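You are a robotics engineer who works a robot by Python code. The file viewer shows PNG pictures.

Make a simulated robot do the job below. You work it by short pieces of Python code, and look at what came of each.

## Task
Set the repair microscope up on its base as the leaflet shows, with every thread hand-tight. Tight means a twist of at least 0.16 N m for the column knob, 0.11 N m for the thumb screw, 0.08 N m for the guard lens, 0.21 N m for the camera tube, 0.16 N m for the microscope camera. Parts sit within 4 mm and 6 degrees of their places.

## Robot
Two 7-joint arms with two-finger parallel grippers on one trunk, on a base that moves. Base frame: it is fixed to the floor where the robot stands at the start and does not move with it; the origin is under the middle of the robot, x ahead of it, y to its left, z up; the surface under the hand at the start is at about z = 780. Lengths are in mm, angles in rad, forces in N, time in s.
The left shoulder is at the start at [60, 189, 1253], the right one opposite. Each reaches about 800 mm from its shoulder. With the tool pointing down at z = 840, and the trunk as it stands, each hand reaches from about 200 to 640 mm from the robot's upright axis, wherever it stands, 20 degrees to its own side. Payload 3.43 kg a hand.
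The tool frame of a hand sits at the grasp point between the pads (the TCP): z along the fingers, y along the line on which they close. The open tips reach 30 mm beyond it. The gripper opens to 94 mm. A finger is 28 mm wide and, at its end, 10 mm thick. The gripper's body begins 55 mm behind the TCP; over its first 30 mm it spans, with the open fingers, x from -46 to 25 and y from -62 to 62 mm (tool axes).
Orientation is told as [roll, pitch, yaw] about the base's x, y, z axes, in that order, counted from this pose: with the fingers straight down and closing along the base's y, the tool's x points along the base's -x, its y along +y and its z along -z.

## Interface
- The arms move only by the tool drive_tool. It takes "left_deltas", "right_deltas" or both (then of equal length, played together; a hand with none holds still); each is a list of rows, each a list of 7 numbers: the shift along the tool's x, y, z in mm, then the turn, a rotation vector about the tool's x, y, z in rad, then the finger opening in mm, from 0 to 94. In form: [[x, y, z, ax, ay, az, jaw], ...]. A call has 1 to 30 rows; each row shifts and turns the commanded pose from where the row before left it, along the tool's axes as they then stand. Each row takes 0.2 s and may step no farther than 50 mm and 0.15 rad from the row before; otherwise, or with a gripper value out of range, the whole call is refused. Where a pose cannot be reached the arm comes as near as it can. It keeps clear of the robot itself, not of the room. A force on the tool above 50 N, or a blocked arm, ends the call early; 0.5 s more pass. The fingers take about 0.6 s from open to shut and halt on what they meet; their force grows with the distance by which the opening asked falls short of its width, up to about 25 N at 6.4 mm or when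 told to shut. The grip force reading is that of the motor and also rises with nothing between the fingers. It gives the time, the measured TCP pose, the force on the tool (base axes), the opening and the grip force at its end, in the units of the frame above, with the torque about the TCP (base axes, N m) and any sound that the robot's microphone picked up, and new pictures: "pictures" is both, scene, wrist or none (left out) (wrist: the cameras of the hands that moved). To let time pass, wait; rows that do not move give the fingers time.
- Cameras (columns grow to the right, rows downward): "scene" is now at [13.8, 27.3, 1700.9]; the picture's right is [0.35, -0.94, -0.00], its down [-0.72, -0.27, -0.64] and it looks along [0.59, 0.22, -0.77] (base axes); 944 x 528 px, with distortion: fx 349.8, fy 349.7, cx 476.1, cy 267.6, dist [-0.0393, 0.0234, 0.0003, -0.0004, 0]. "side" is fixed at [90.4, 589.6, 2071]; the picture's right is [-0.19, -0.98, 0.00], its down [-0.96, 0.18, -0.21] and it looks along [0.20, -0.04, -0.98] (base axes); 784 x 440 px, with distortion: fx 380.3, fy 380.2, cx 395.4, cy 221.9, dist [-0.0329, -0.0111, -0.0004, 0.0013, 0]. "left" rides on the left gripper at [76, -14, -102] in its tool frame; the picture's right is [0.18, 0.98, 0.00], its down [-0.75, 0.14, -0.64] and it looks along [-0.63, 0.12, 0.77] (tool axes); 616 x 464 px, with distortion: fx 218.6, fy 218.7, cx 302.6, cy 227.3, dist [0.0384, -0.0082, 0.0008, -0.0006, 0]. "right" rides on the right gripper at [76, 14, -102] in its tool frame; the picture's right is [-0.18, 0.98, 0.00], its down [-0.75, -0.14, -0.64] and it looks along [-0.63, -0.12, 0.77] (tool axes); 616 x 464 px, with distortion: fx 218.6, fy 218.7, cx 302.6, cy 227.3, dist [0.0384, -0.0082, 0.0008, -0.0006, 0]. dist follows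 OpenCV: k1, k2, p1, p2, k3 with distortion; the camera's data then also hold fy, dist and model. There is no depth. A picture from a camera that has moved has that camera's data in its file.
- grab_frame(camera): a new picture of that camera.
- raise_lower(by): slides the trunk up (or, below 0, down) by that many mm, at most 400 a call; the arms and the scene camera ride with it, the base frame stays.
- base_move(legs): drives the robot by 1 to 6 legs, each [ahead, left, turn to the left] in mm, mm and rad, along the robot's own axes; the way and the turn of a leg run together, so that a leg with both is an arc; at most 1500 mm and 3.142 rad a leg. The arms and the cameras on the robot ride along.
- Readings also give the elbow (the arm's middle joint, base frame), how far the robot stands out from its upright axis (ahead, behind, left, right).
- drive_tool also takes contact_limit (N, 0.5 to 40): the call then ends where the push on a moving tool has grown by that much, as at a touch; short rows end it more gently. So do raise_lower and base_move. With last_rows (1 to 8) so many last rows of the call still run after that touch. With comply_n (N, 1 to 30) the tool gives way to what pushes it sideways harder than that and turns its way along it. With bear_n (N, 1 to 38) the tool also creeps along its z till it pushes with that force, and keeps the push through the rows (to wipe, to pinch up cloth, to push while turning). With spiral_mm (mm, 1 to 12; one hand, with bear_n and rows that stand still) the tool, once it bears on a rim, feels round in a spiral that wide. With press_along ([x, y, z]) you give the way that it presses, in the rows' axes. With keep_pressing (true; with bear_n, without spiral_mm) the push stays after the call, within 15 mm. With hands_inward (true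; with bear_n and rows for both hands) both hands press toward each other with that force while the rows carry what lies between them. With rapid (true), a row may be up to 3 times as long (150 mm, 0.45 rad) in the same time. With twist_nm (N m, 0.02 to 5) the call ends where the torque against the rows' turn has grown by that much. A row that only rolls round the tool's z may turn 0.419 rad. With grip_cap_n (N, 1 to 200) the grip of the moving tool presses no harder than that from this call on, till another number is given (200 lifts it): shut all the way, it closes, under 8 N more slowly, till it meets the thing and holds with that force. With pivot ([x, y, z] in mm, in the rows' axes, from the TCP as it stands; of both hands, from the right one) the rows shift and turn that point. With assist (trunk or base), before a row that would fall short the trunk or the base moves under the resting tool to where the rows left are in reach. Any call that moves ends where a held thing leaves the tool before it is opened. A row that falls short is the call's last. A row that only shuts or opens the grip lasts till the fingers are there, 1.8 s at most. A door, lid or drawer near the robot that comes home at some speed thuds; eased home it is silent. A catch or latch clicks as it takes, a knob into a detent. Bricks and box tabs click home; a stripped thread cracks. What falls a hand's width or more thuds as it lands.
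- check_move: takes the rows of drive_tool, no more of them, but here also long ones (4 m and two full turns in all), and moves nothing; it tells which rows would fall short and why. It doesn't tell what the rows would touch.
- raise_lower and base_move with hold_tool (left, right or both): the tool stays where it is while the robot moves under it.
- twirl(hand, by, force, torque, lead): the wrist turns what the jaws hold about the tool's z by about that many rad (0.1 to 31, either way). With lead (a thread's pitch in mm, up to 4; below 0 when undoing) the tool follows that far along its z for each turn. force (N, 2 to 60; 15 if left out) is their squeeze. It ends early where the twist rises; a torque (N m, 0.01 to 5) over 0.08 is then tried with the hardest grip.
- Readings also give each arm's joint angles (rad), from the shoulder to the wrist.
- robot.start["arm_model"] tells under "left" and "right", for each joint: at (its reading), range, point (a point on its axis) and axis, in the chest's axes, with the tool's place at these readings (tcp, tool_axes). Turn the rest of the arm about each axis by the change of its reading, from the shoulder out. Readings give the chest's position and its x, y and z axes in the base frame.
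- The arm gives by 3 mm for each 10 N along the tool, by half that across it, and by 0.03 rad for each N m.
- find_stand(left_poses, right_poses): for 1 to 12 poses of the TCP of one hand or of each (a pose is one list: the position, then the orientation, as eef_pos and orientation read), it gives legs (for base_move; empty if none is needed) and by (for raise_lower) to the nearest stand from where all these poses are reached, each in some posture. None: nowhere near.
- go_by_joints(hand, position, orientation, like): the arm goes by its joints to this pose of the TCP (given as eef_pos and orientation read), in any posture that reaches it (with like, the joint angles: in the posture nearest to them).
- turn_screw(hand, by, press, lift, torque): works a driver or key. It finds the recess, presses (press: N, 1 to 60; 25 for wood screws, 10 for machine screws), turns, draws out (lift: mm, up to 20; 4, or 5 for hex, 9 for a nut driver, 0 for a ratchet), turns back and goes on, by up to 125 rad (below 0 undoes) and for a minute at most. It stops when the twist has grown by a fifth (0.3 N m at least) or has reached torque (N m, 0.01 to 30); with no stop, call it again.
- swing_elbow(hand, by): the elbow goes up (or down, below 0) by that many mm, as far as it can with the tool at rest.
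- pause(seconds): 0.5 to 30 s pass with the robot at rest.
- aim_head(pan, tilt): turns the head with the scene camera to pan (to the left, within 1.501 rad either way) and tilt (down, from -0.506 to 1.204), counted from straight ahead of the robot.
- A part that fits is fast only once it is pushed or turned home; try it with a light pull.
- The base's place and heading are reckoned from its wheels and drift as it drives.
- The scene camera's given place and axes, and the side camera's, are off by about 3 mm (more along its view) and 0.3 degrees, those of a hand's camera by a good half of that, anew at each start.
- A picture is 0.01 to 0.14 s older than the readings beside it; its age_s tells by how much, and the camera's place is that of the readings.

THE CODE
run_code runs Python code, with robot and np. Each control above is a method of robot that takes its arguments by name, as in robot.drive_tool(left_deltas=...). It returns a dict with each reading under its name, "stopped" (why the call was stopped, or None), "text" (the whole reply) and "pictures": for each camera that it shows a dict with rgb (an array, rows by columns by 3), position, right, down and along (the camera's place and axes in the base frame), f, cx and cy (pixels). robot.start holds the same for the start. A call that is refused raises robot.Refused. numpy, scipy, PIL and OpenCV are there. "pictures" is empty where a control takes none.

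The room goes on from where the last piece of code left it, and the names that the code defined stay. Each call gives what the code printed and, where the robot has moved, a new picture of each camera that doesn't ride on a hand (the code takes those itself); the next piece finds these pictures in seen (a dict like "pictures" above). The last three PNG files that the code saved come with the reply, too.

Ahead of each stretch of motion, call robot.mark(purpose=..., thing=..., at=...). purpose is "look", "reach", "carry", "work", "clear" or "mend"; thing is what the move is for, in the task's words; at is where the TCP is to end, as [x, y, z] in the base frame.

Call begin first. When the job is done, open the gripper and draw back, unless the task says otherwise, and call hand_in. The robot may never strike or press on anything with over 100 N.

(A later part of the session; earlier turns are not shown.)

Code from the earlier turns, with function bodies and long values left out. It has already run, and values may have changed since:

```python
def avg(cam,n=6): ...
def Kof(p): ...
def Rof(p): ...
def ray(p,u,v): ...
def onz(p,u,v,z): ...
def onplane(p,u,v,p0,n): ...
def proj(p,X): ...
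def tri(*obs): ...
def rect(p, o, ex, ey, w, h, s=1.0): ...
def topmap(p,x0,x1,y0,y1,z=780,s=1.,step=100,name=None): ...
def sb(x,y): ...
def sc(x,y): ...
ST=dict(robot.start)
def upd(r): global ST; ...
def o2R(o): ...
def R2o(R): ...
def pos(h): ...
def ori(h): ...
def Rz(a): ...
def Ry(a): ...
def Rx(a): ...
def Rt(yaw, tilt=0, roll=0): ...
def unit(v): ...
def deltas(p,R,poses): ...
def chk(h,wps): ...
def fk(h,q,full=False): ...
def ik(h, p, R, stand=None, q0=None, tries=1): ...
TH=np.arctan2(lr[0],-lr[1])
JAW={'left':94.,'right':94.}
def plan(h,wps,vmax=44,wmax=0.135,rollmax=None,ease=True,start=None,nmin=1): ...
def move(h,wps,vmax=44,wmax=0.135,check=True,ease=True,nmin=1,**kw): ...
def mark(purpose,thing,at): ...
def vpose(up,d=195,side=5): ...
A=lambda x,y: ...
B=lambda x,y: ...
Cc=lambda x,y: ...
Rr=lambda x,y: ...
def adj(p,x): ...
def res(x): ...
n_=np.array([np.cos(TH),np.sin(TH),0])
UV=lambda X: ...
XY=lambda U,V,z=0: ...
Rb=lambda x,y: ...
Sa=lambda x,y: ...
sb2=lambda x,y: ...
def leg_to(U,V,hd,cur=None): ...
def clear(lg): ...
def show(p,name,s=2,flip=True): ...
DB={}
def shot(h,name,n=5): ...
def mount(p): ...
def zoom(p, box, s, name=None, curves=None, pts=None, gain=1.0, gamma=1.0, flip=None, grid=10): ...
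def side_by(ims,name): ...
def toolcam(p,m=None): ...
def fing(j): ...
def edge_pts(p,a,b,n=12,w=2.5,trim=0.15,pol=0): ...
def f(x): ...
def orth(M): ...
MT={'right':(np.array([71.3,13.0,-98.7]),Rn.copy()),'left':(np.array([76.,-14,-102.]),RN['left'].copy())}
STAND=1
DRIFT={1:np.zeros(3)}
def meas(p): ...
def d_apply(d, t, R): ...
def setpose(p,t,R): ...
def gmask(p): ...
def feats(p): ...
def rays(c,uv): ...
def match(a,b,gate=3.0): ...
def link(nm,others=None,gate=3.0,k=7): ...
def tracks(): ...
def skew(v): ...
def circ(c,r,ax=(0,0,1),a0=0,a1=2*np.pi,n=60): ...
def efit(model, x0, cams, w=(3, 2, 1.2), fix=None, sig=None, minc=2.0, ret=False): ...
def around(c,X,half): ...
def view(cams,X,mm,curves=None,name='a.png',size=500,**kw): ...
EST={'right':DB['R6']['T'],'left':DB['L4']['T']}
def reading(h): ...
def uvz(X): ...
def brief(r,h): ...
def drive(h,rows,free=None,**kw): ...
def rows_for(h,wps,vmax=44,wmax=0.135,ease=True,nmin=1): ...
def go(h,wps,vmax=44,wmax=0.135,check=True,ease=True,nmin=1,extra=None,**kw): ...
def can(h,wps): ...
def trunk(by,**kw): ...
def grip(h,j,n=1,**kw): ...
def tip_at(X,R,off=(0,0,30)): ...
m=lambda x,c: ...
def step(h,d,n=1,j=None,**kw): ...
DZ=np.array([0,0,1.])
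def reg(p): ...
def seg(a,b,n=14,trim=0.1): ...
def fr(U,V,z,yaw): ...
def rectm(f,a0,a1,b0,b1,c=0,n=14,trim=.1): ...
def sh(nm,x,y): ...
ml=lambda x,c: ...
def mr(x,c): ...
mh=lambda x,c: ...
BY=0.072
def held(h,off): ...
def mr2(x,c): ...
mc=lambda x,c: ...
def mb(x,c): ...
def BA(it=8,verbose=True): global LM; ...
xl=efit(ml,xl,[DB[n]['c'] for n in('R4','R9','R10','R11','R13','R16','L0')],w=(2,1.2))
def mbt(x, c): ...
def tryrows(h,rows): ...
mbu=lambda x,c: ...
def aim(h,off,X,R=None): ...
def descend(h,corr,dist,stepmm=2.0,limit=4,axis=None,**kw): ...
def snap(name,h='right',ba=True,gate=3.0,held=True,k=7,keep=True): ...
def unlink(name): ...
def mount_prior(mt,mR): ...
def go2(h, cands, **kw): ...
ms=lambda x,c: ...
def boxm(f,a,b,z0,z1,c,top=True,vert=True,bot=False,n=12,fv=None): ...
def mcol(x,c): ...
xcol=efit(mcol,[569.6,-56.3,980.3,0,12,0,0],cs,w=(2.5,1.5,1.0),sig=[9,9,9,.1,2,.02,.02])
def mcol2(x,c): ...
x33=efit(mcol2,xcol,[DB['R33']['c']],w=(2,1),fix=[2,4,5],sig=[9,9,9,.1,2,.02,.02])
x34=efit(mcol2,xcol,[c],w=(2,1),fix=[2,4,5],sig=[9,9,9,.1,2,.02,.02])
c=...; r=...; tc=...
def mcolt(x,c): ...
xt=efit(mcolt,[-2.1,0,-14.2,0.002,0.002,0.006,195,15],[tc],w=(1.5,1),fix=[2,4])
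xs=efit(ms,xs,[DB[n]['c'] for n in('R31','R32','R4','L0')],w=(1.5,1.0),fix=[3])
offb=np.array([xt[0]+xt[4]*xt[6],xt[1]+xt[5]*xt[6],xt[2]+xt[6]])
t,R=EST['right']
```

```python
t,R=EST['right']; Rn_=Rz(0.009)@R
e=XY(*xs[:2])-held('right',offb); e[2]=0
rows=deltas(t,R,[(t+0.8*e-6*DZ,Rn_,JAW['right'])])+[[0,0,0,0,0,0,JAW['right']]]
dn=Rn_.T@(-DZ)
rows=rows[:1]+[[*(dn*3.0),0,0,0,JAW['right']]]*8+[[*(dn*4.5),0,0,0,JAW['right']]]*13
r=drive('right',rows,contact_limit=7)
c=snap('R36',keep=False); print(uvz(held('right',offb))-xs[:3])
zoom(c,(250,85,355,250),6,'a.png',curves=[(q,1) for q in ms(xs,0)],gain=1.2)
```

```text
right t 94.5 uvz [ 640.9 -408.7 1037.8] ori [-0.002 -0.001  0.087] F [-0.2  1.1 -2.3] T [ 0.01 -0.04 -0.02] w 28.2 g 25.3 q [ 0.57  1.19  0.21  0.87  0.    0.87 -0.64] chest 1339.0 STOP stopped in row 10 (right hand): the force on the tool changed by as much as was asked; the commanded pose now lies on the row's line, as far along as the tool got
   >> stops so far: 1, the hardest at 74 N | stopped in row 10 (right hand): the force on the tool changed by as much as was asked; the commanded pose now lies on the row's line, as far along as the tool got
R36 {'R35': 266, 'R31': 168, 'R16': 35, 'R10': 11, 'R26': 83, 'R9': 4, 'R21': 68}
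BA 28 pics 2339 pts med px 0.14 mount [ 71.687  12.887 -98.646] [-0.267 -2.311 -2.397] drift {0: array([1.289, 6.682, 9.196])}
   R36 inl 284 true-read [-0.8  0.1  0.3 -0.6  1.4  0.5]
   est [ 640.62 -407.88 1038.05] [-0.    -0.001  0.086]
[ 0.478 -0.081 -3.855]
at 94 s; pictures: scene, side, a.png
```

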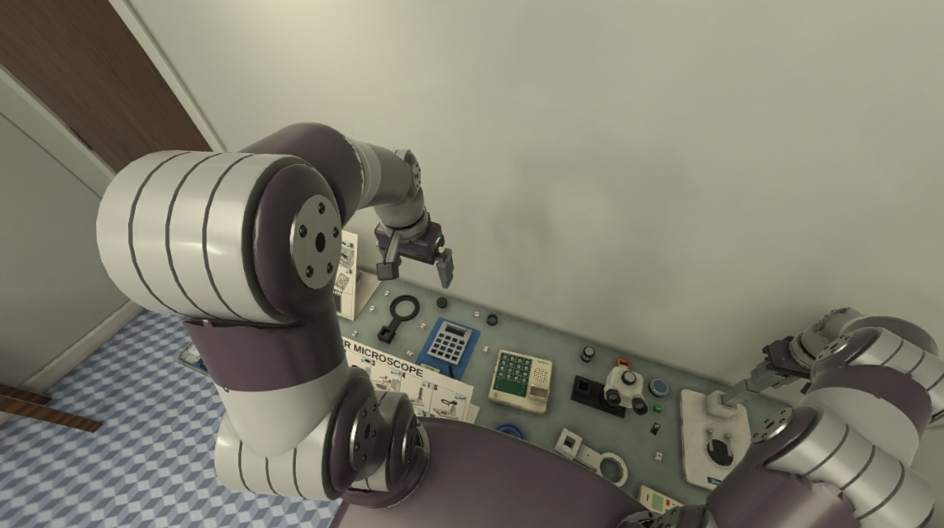

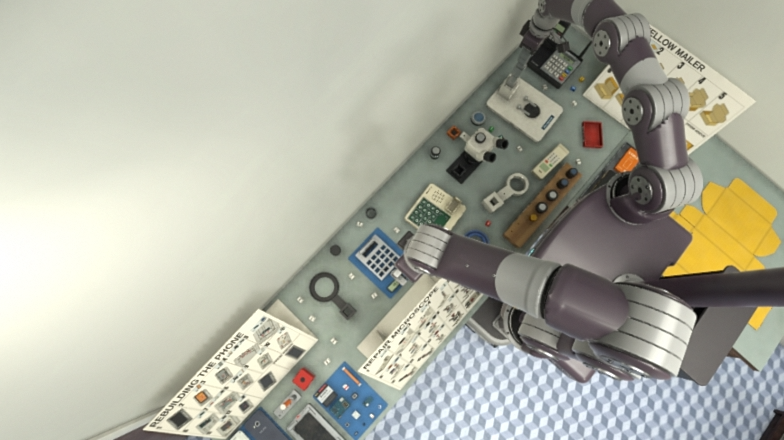

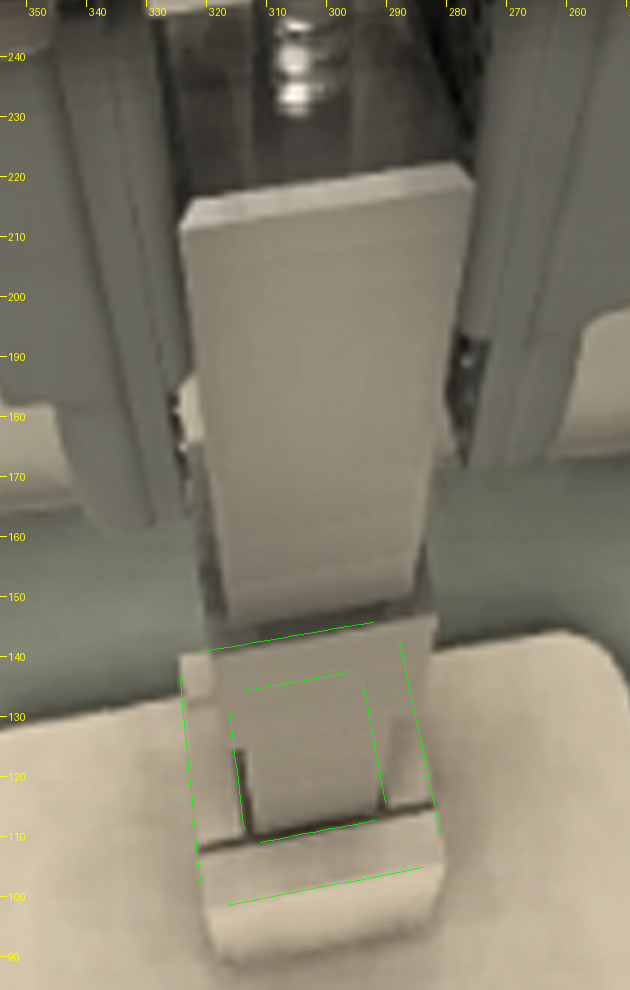

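```python
for nm in('R34','R35','R36'):
    tc=toolcam(DB[nm],MT['right'])
    for i in (0,8):
        x=efit(lambda x,c:[seg(*mcolt(x,c)[i][[0,-1]],30,0)],xt,[tc],w=(1.5,1),fix=[1,2,4,5,6,7])
for nm in('R31','R35','R36'):
    efit(lambda x,c:[seg(fr(*x[:4])(-23,21),fr(*x[:4])(-23,-21),30,0)],xs,[DB[nm]['c']],w=(1.5,1),fix=[1,2,4,5],minc=1)
zoom(c,(275,95,330,135),22,'a.png',gain=1.2)
```

```text
fit [ -2.166  -0.328 -14.2    -0.      0.002   0.002 198.971  14.972] n 28 med 0.16
   fit [ -3.017  -0.328 -14.2    -0.067   0.002   0.002 198.971  14.972] n 14 med 0.08
   fit [ -2.129  -0.328 -14.2     0.001   0.002   0.002 198.971  14.972] n 30 med 0.06
   fit [ -2.425  -0.328 -14.2    -0.004   0.002   0.002 198.971  14.972] n 30 med 0.07
   fit [ -2.117  -0.328 -14.2    -0.002   0.002   0.002 198.971  14.972] n 30 med 0.07
   fit [ -2.489  -0.328 -14.2    -0.001   0.002   0.002 198.971  14.972] n 30 med 0.08
   fit [ 641.96  -407.605  857.131    0.078   23.055   13.817] n 30 med 0.09
   fit [ 642.232 -407.605  857.131    0.07    23.055   13.817] n 30 med 0.10
   fit [ 642.131 -407.605  857.131    0.074   23.055   13.817] n 30 med 0.08
at 94 s; pictures: a.png
```

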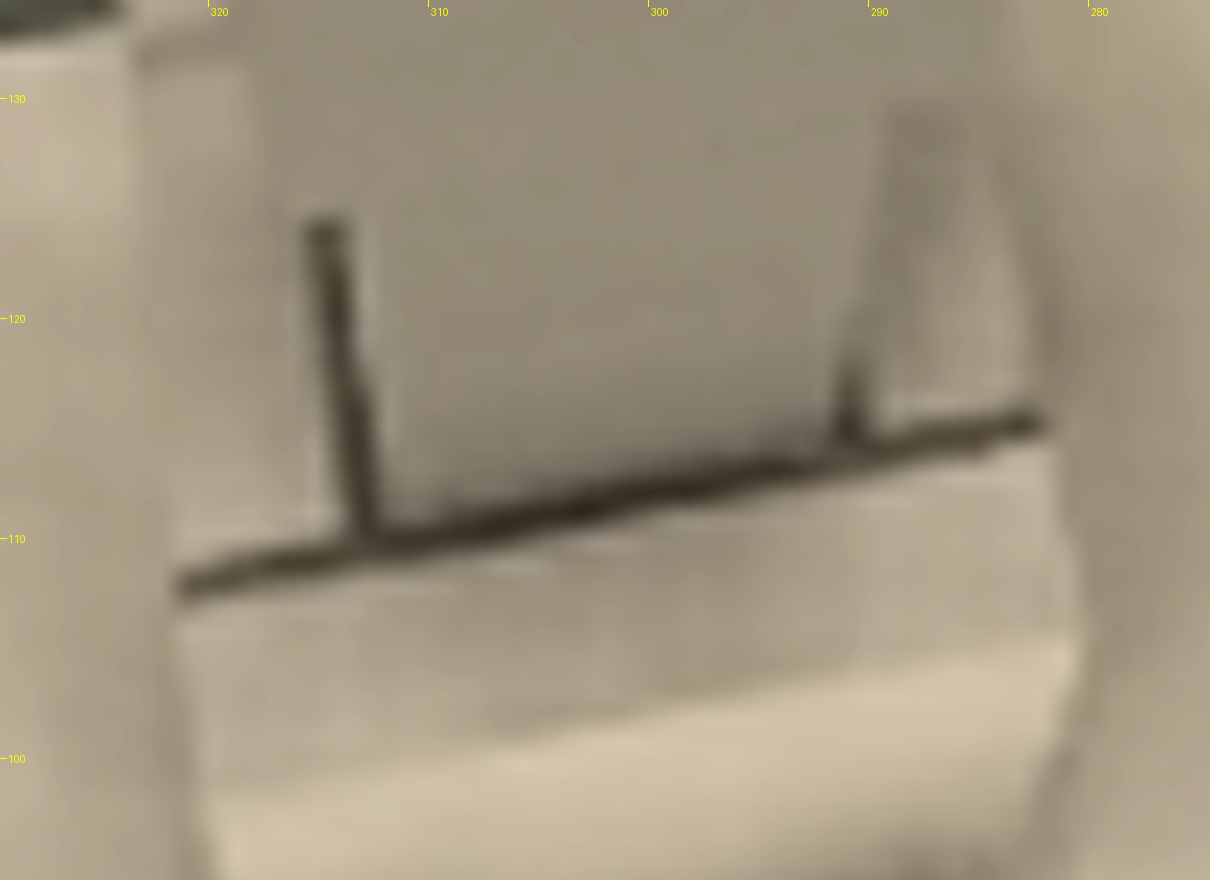

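```python
t,R=EST['right']; Rn_=Rz(-0.013)@R; j=JAW['right']; dn=Rn_.T@(-DZ)
rows=deltas(t,R,[(t+XY(-1.1,0.1,0.5),Rn_,j)])+[[0,0,0,0,0,0,j]]+[[*(dn*2.0),0,0,0,j]]*4+[[*(dn*4.5),0,0,0,j]]*13
r=drive('right',rows,contact_limit=9)
c=snap('R37',keep=False); print(uvz(held('right',offb))-xs[:3])
zoom(c,(250,85,355,250),6,'a.png',curves=[(q,1) for q in ms(xs,0)],gain=1.2)
```

```text
right t 98.9 uvz [ 640.2 -408.2  975.4] ori [0.001 0.002 0.076] F [  6.6   0.2 -13. ] T [-0.03 -0.02 -0.08] w 28.2 g 24.8 q [ 0.57  1.36  0.2   0.76  0.    0.83 -0.63] chest 1337.8 STOP stopped in row 19 (right hand): the force on the tool changed by as much as was asked; the commanded pose now lies on the row's line, as far along as the tool got
   >> stops so far: 1, the hardest at 74 N | stopped in row 19 (right hand): the force on the tool changed by as much as was asked; the commanded pose now lies on the row's line, as far along as the tool got
R37 {'R31': 262, 'R35': 149, 'R16': 36, 'R26': 121, 'R10': 18, 'R21': 91, 'R29': 46}
BA 28 pics 2330 pts med px 0.14 mount [ 71.744  12.905 -98.633] [-0.12  -2.663 -2.416] drift {0: array([1.257, 6.694, 9.115])}
   R37 inl 318 true-read [-0.5 -0.   0.4  0.2  0.3 -0. ]
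   est [ 640.49 -408.17  976.1 ] [0.003 0.001 0.074]
[ -0.059   0.169 -65.803]
at 99 s; pictures: scene, side, a.png
```

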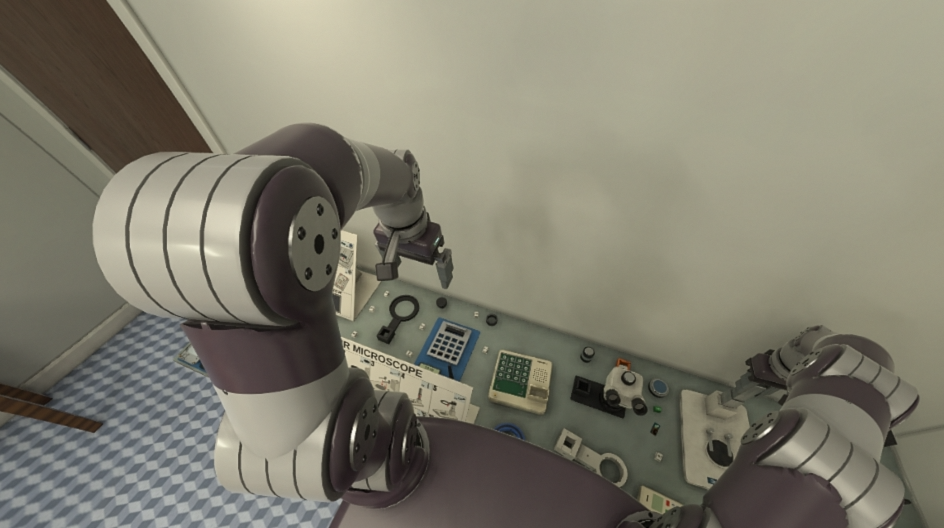

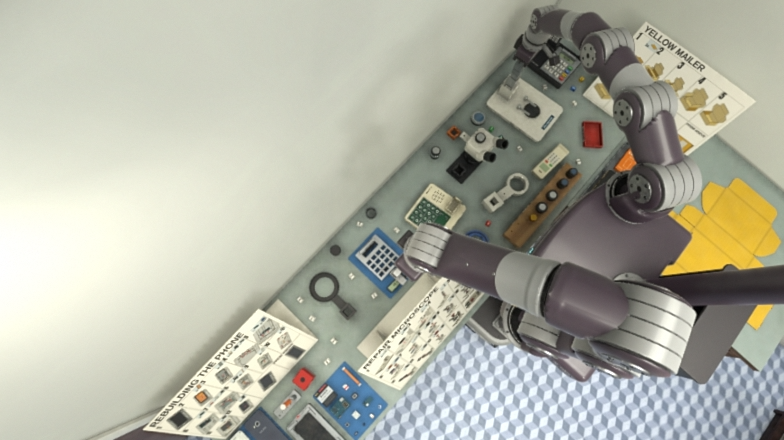

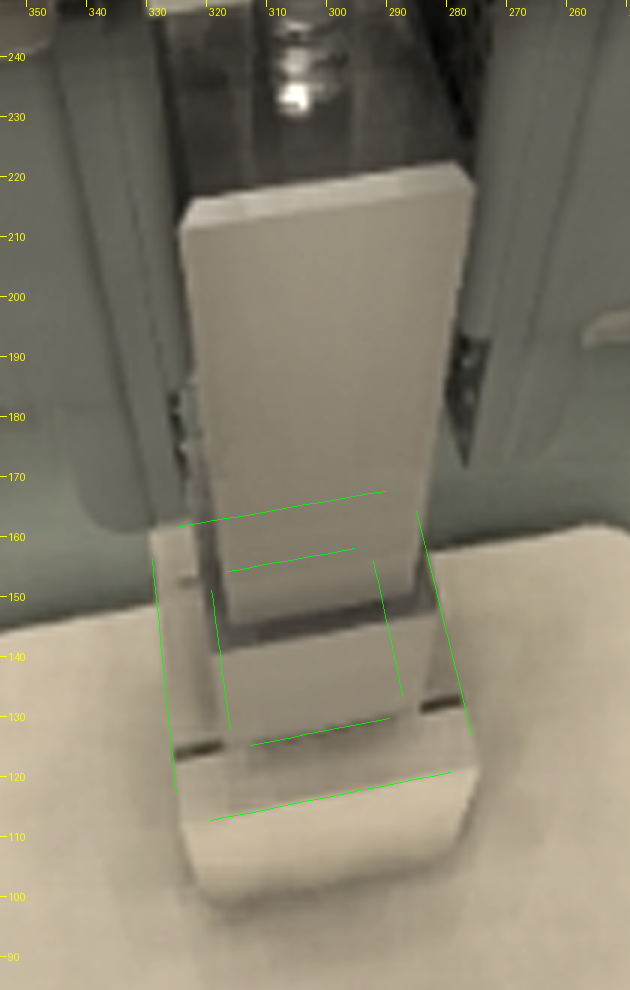

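```python
mark('work','column',EST['right'][0])
R=EST['right'][1]; j=JAW['right']
r=drive('right',[[*(R.T@XY(0.8,0,-3)),0,0,0,j]]+[[0,0,2,0,0,0,j]]*3+[[0,0,0,0,0,0,j]]*2,contact_limit=36)
c=snap('R38',keep=False); print(uvz(held('right',offb))-xs[:3])
zoom(c,(270,90,335,165),12,'a.png',gain=1.2)
```

```text
right t 100.3 uvz [ 640.2 -406.9  973.6] ori [-0.002  0.002  0.077] F [3.7 0.9 2.2] T [ 0.05  0.16 -0.09] w 28.2 g 25.2 q [ 0.57  1.39  0.18  0.73 -0.    0.84 -0.63] chest 1338.6 
   >> stops so far: 1, the hardest at 74 N
R38 {'R31': 255, 'R35': 157, 'R16': 32, 'R26': 123, 'R10': 12, 'R21': 92, 'R29': 59}
BA 28 pics 2314 pts med px 0.14 mount [ 71.765  12.913 -98.625] [-0.064 -2.824 -2.377] drift {0: array([1.23 , 6.694, 9.079])}
   R38 inl 295 true-read [ 0.1 -0.5  0.2  0.4  0.4  0.8]
   est [ 640.37 -407.35  973.66] [-0.002  0.002  0.074]
[ -0.161   0.181 -68.24 ]
at 100 s; pictures: scene, side, a.png
```

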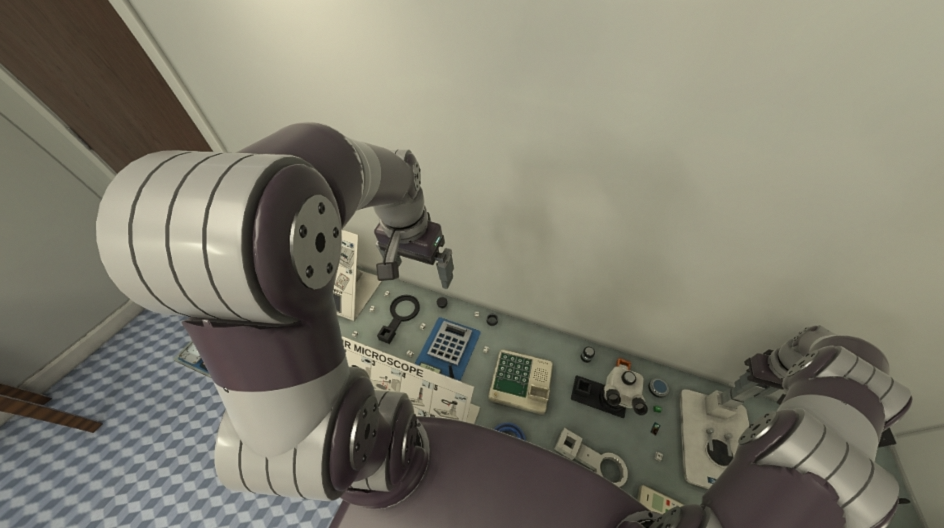

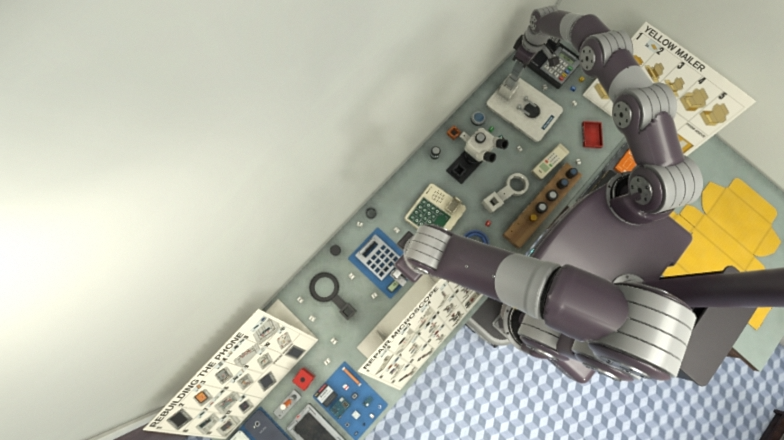

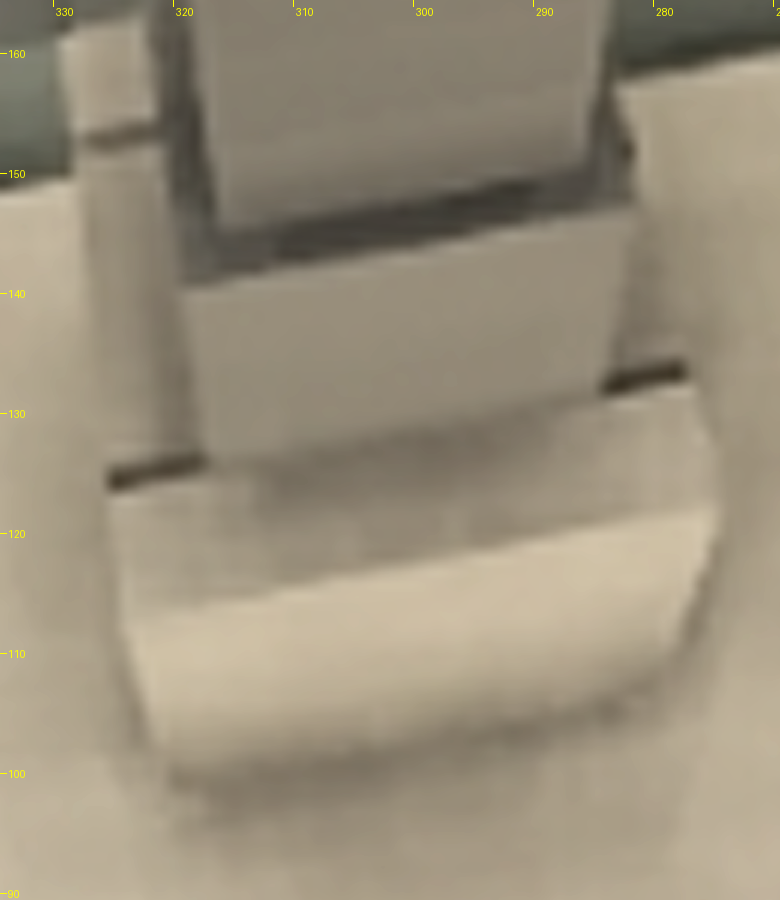

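```python
mark('clear','column',XY(625,-405,1050))
r=drive('right',[[0,0,0,0,0,0,44]])
r=go('right',[(EST['right'][0]+[0,0,62],None,50),(XY(622,-402,1060),None,60)])
c=snap('R39',held=False)
xl=efit(ml,xl,[DB[n]['c'] for n in('R4','R10','R16','R32')],w=(2,1.2))
xs2=efit(lambda x,c:[ms(x,c)[i] for i in(0,2,3)],xs,[c],w=(2,1),fix=[2,4,5])
show(DB['R39'],'a.png',2.5)
print(robot.find_stand(right_poses=[[*XY(522,556,830),0,0,TH+3.1]])['text'])
cs=[DB[n]['c'] for n in('L4','L3')]
view(cs,XY(575,553,790),110,name='b.png',size=750,gain=1.5,gamma=0.8)
```

```text
right t 101.8 uvz [ 638.8 -407.6  975.1] ori [0.001 0.002 0.074] F [ 0.3 -0.1 -0.4] T [-0.01 -0.01 -0.03] w 44.4 g 0.1 q [ 0.57  1.39  0.18  0.73  0.    0.85 -0.63] chest 1338.0 
   >> stops so far: 1, the hardest at 74 N
   read-pred [-1.5 -0.2  1.4] [ 3.  1. -1.]
right t 103.2 uvz [ 623.  -401.4 1057.6] ori [0.001 0.002 0.074] F [0.2 0.4 0.4] T [ 0.   -0.01 -0.01] w 60.6 g 0.1 q [ 0.58  1.05  0.27  0.99  0.    0.82 -0.64] chest 1337.9 
   >> stops so far: 1, the hardest at 74 N
   read-pred [ 1.   0.6 -2.4] [ 2.  1. -0.]
R39 {'R35': 251, 'R31': 188, 'R16': 48, 'R10': 31, 'R9': 8, 'R26': 89, 'R21': 71}
BA 28 pics 2342 pts med px 0.14 mount [ 71.774  12.946 -98.614] [ 0.198 -2.905 -2.374] drift {0: array([1.241, 6.726, 9.05 ])}
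   R39 inl 307 true-read [ 0.  -0.8  0.3  0.1 -1.4 -0.9]
   est [ 622.88 -401.88 1058.22] [ 0.002 -0.     0.074]
   fit [ 455.552 -421.331  794.929    0.073    6.88    34.887] n 222 med 0.07
   fit [ 642.079 -407.749  857.131    0.072   23.055   13.817] n 40 med 0.12
legs: [[150.0, 375.0, 0.0]]
by: 0.0
at 103 s; pictures: scene, side, a.png, b.png
```

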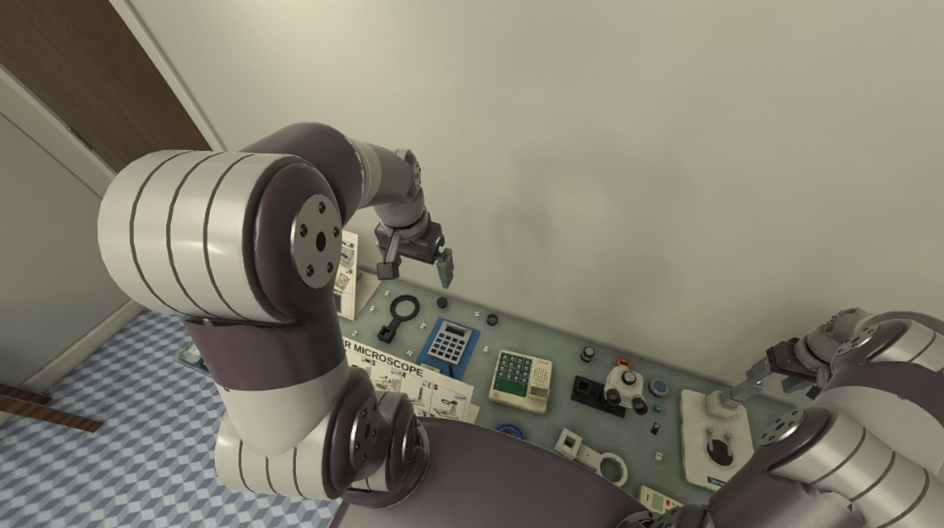

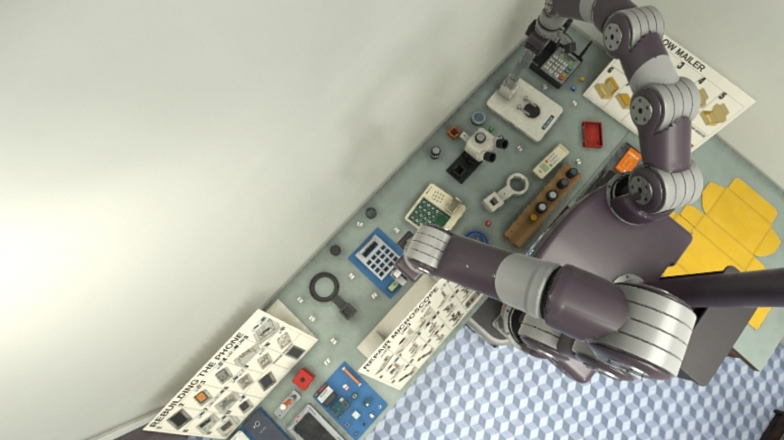

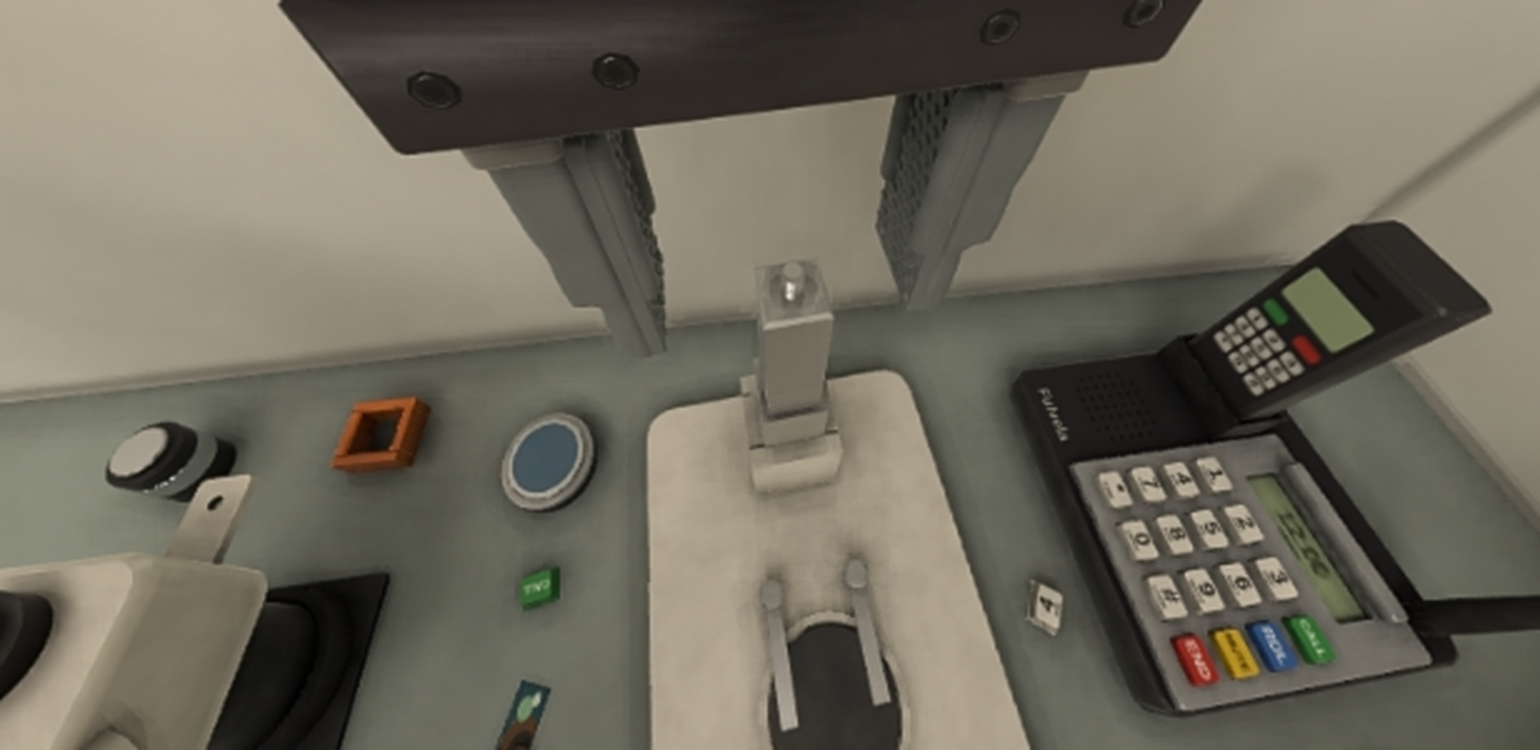

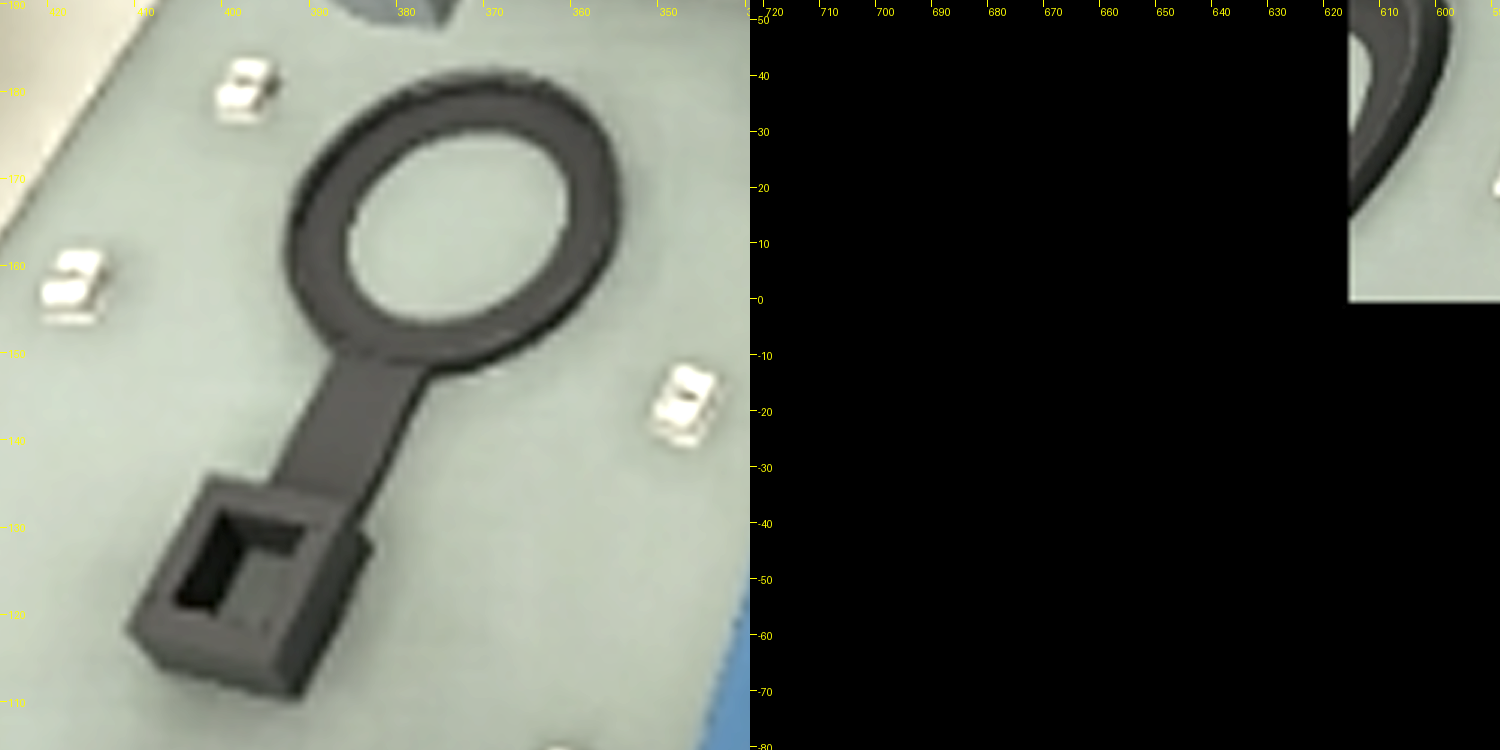

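```python
HOME=np.array(ST['robot x, y, heading']); print(HOME)
def base(legs,**kw):
    global STAND
    r=upd(robot.base_move(legs=[[float(x) for x in l] for l in legs],**kw)); print(r['robot x, y, heading'],r['stopped'])
    DRIFT[max(DRIFT)+1]=DRIFT[STAND].copy(); STAND=max(DRIFT)
    for h in EST: EST[h]=reading(h)
    brief(r,'right'); return r
# bracket from the left camera's picture
c4=DB['L4']['c']
for q in [(401.5,136),(385,133),(394,113),(411,118.5)]: print(uvz(onz(c4,*q,810)))
print(uvz(onz(c4,373,164.5,783)))
mark('reach','ring light bracket',XY(522,556,828))
r=base([[25,400,0]])
c=snap('R40',held=False,gate=8); link('R40',gate=3); BA(verbose=1); EST['right']=DB['R40']['T']
```

```text
[ 54.4   118.7     0.655]
[532.511 571.998 810.   ]
[533.746 532.156 810.   ]
[491.181 531.089 810.   ]
[494.109 572.242 810.   ]
[625.621 551.205 783.   ]
[-173.7, 455.3, 0.653] None
right t 106.2 uvz [ 637.3    2.9 1058.6] ori [0.001 0.003 0.07 ] F [-0.3  0.1  0. ] T [-0.02  0.   -0.01] w 60.6 g 0.1 q [ 0.58  1.05  0.27  0.99  0.    0.83 -0.64] chest 1339.0 
   >> stops so far: 1, the hardest at 74 N
R40 {'R32': 56, 'R5': 65, 'R33': 53, 'R6': 51, 'R4': 16, 'L3': 29, 'L0': 30}
BA 29 pics 2369 pts med px 0.14 mount [ 71.772  12.952 -98.612] [ 0.253 -2.892 -2.391] drift {2: array([ 6.352, -0.493,  4.221])}
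   R40 inl 96 true-read [-0.  -0.   0.1 -1.  -1.3 -0. ]
   est [ 641.23   -1.03 1058.28] [0.003 0.001 0.074]
R40 {'R32': 59, 'R5': 65, 'R33': 56, 'R6': 55, 'R4': 14, 'L3': 29, 'L0': 33}
BA 29 pics 2379 pts med px 0.14 mount [ 71.766  12.952 -98.614] [ 0.231 -2.86  -2.349] drift {2: array([ 6.191, -0.569,  3.501])}
   R40 inl 106 true-read [-0.  -0.   0.1 -0.9 -0.8 -0. ]
at 106 s; pictures: scene, side
```

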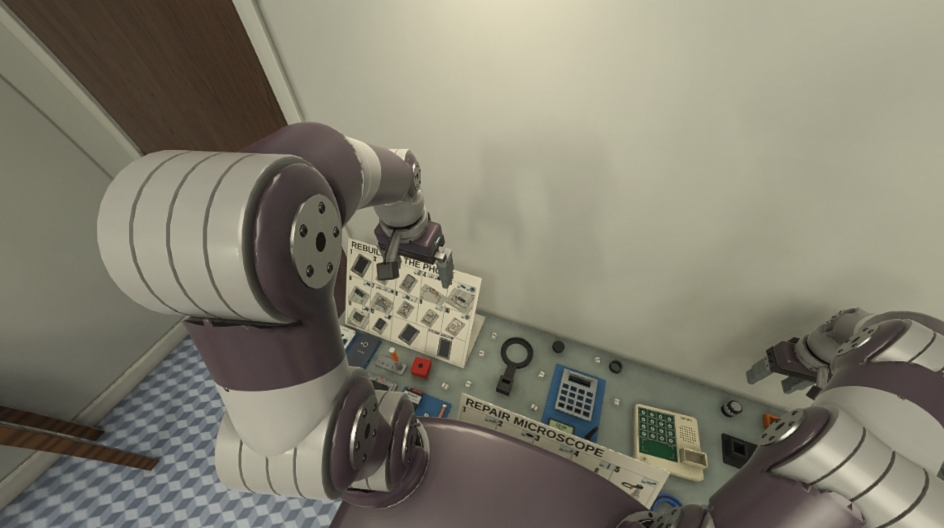

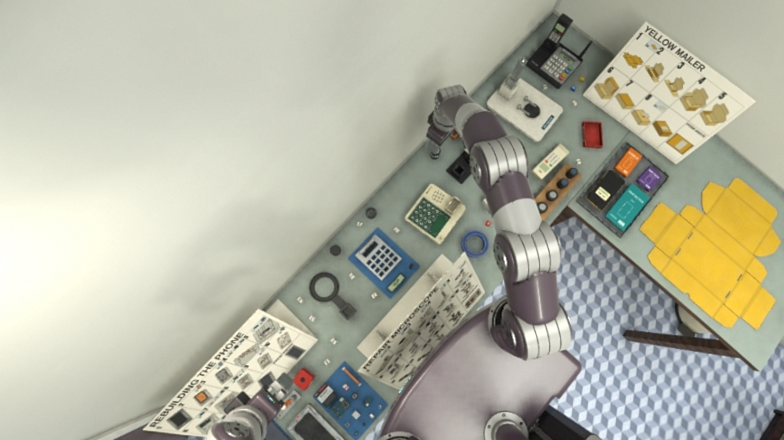

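```python
Rk=Rt(TH+np.pi)
r=go2('right',[[(XY(585,280,1045),Rt(TH+1.55),60),(XY(535,545,985),Rt(TH+2.95),60),(XY(525,552,930),Rk,60)]],wmax=0.146)
c=snap('R41',held=False,k=10); show(DB['R41'],'a.png',2.5)
```

```text
right t 111.9 uvz [523.6 549.2 926.8] ori [ 0.003 -0.002 -3.139] F [-0.1  0.1  0.8] T [0.01 0.02 0.03] w 60.6 g 0.0 q [-0.68  1.08  0.53  1.17 -0.    0.37 -2.44] chest 1338.5 
   >> stops so far: 1, the hardest at 74 N
   read-pred [-1.4 -2.8 -3.2] [-3.  2.  3.]
R41 {'L4': 52, 'R6': 0, 'R7': 0, 'R5': 0, 'R40': 0, 'R4': 33, 'R33': 0, 'R27': 0, 'R17': 0, 'R32': 1}
BA 30 pics 2428 pts med px 0.14 mount [ 71.793  12.929 -98.68 ] [ 0.146 -2.626 -2.581] drift {2: array([ 5.936, -0.422,  2.078])}
   R41 inl 68 true-read [ 0.2  0.1 -0.   0.   0.5 -0.3]
   est [524.55 550.29 926.94] [ 0.004 -0.001 -3.142]
at 112 s; pictures: scene, side, a.png
```

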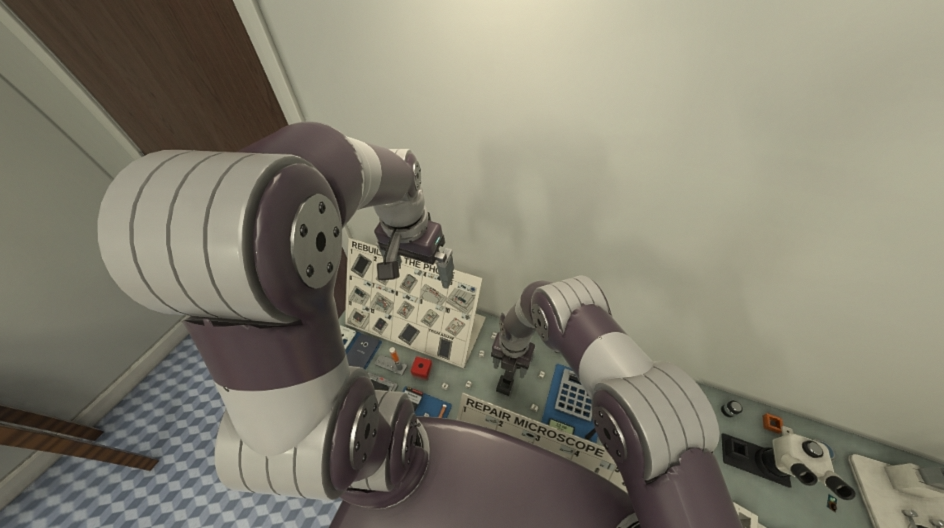

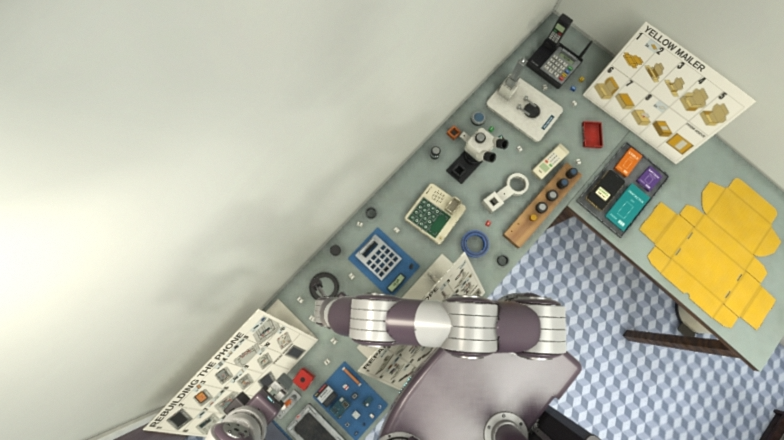

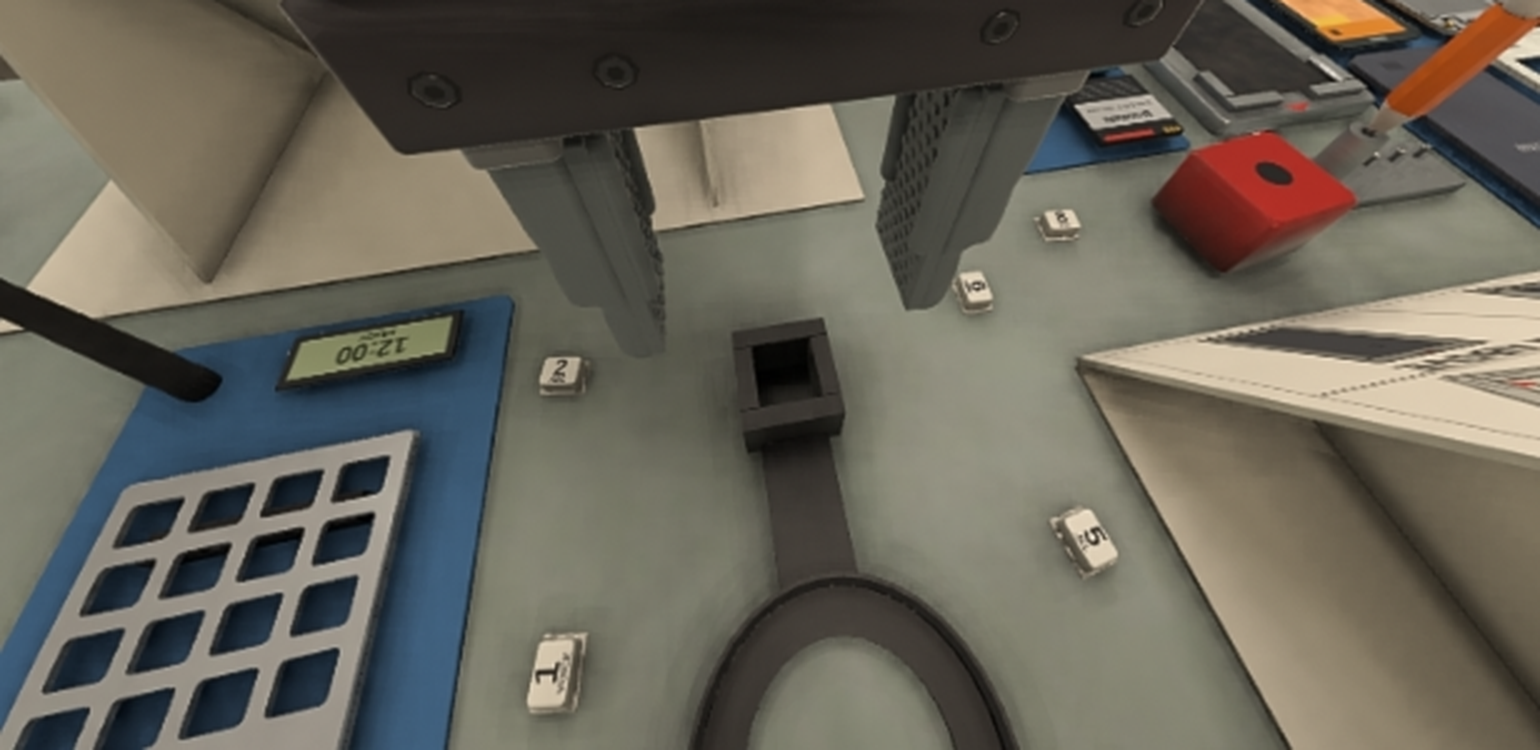

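```python
for a,b in [((732,332),(394,113)),((823,318),(411,118.5)),((845,415),(401.5,136)),((744,432),(385,133))]:
    X,e=tri(sh('R41',*a),(DB['L4']['c'],*b)); print(uvz(X),e)
def mhub(x,c): return rectm(fr(*x[:4]),-x[4],x[4],-x[4],x[4])+rectm(fr(*x[:4]),-x[5],x[5],-x[5],x[5])
xh=efit(mhub,[513,552,810,0,20,12.4],[DB['R41']['c'],DB['L4']['c']],w=(2.5,1.5,1),minc=1)
Rk=Rt(TH+np.pi+xh[3])
r=go('right',[(XY(xh[0],xh[1],xh[2]+42),Rk,58)],vmax=35)
c=snap('R42',held=False)
xh=efit(mhub,xh,[DB['R41']['c'],DB['L4']['c'],c],w=(2,1.5,1),minc=1)
view([DB['R41']['c'],c],XY(xh[0]+15,xh[1],xh[2]-5),50,lambda c:mhub(xh,c),size=750,gain=2.2,gamma=.8)
```

```text
[492.49  533.974 803.311] [0.42, 0.42]
[494.749 573.615 806.802] [0.11, 0.11]
[534.186 573.596 805.016] [0.54, 0.54]
[534.347 533.597 806.862] [0.52, 0.52]
   fit [514.04  553.777 806.722  -0.009  20.008  12.43 ] n 216 med 0.09
right t 113.1 uvz [513.1 552.7 849.6] ori [ 0.001 -0.001 -3.15 ] F [-0.4 -0.4 -0.1] T [ 0.01 -0.03  0.  ] w 58.3 g 0.2 q [-0.7   1.34  0.49  0.98  0.    0.32 -2.42] chest 1338.5 
   >> stops so far: 1, the hardest at 74 N
   read-pred [-0.9 -1.   0.9] [-1.  1.  1.]
R42 {'R41': 95, 'L4': 12, 'R7': 0, 'R6': 0, 'R5': 0, 'R40': 0, 'R27': 0}
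BA 31 pics 2513 pts med px 0.14 mount [ 71.828  12.897 -98.702] [-0.073 -2.688 -2.688] drift {2: array([ 5.965, -0.374,  1.865])}
   R42 inl 92 true-read [ 0.3  0.2 -0.4  0.2  0.5 -0.6]
   est [513.22 553.15 848.73] [ 0.001  0.    -3.15 ]
   fit [513.997 553.562 807.035  -0.01   20.002  12.429] n 328 med 0.10
at 113 s; pictures: scene, side, a.png
```

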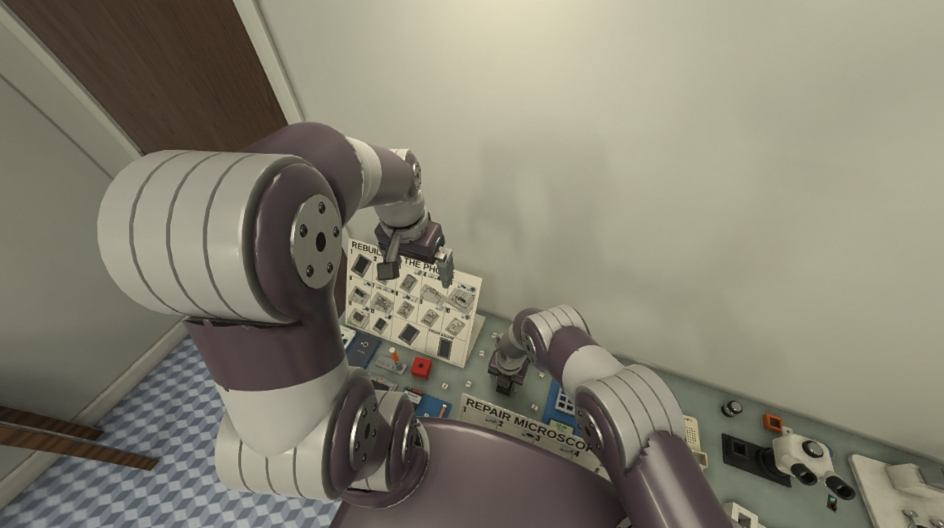

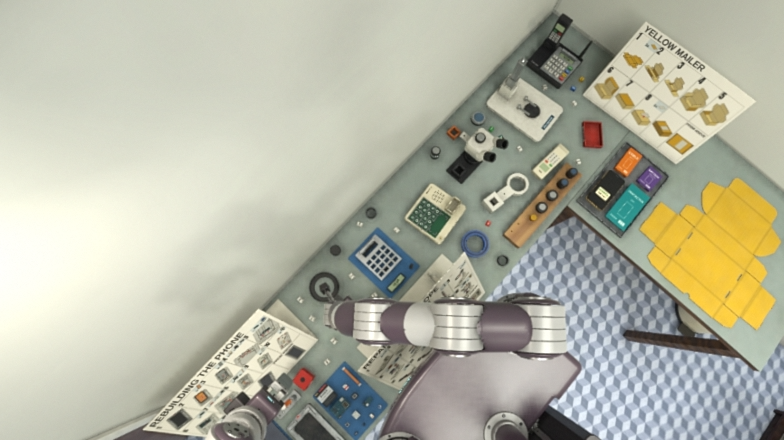

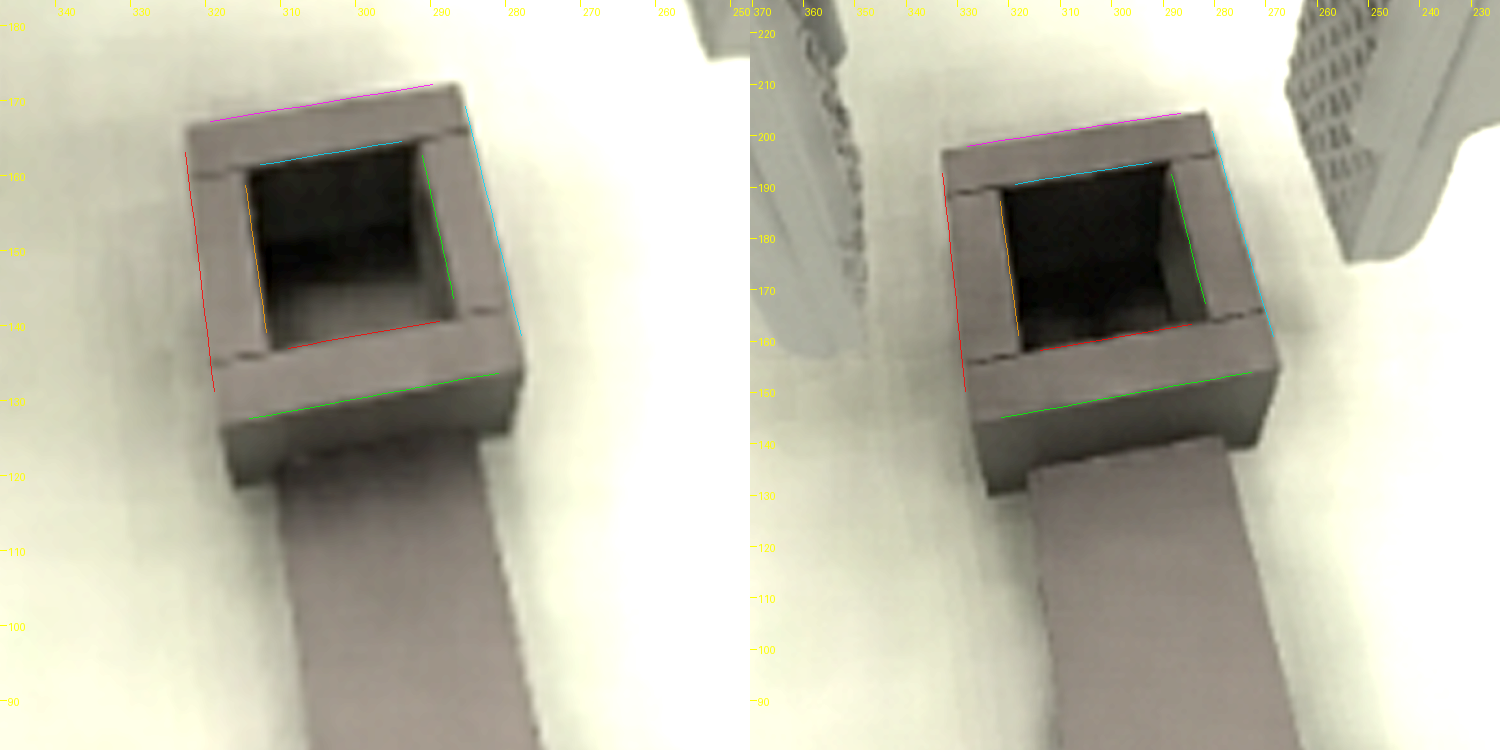

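```python
print(MT['left'][0])
tc=toolcam(DB['L4'],(np.array([76,-14,-102.]),MT['left'][1]))
za=zoom(tc,(345,170,405,235),11,curves=fing(93.8),gain=1.3); zb=zoom(tc,(195,140,255,215),11,curves=fing(93.8),gain=1.3)
side_by([za,zb],'a.png')
c33=DB['R33']['c']
for q in [(303.5,219.5)]: print('stud top',uvz(onplane(c33,*q,XY(569.8,0),n_)))
ims=view([DB['R32']['c'],c33],XY(569.8,-55.8,986),16,[circ(XY(569.7,-55.8,z),4) for z in(981.3,991.3)],name='b.png',size=600,gain=1.3)
```

```text
[  78.094  -14.307 -102.513]
stud top [569.8   -55.652 994.188]
at 113 s; pictures: a.png, b.png
```

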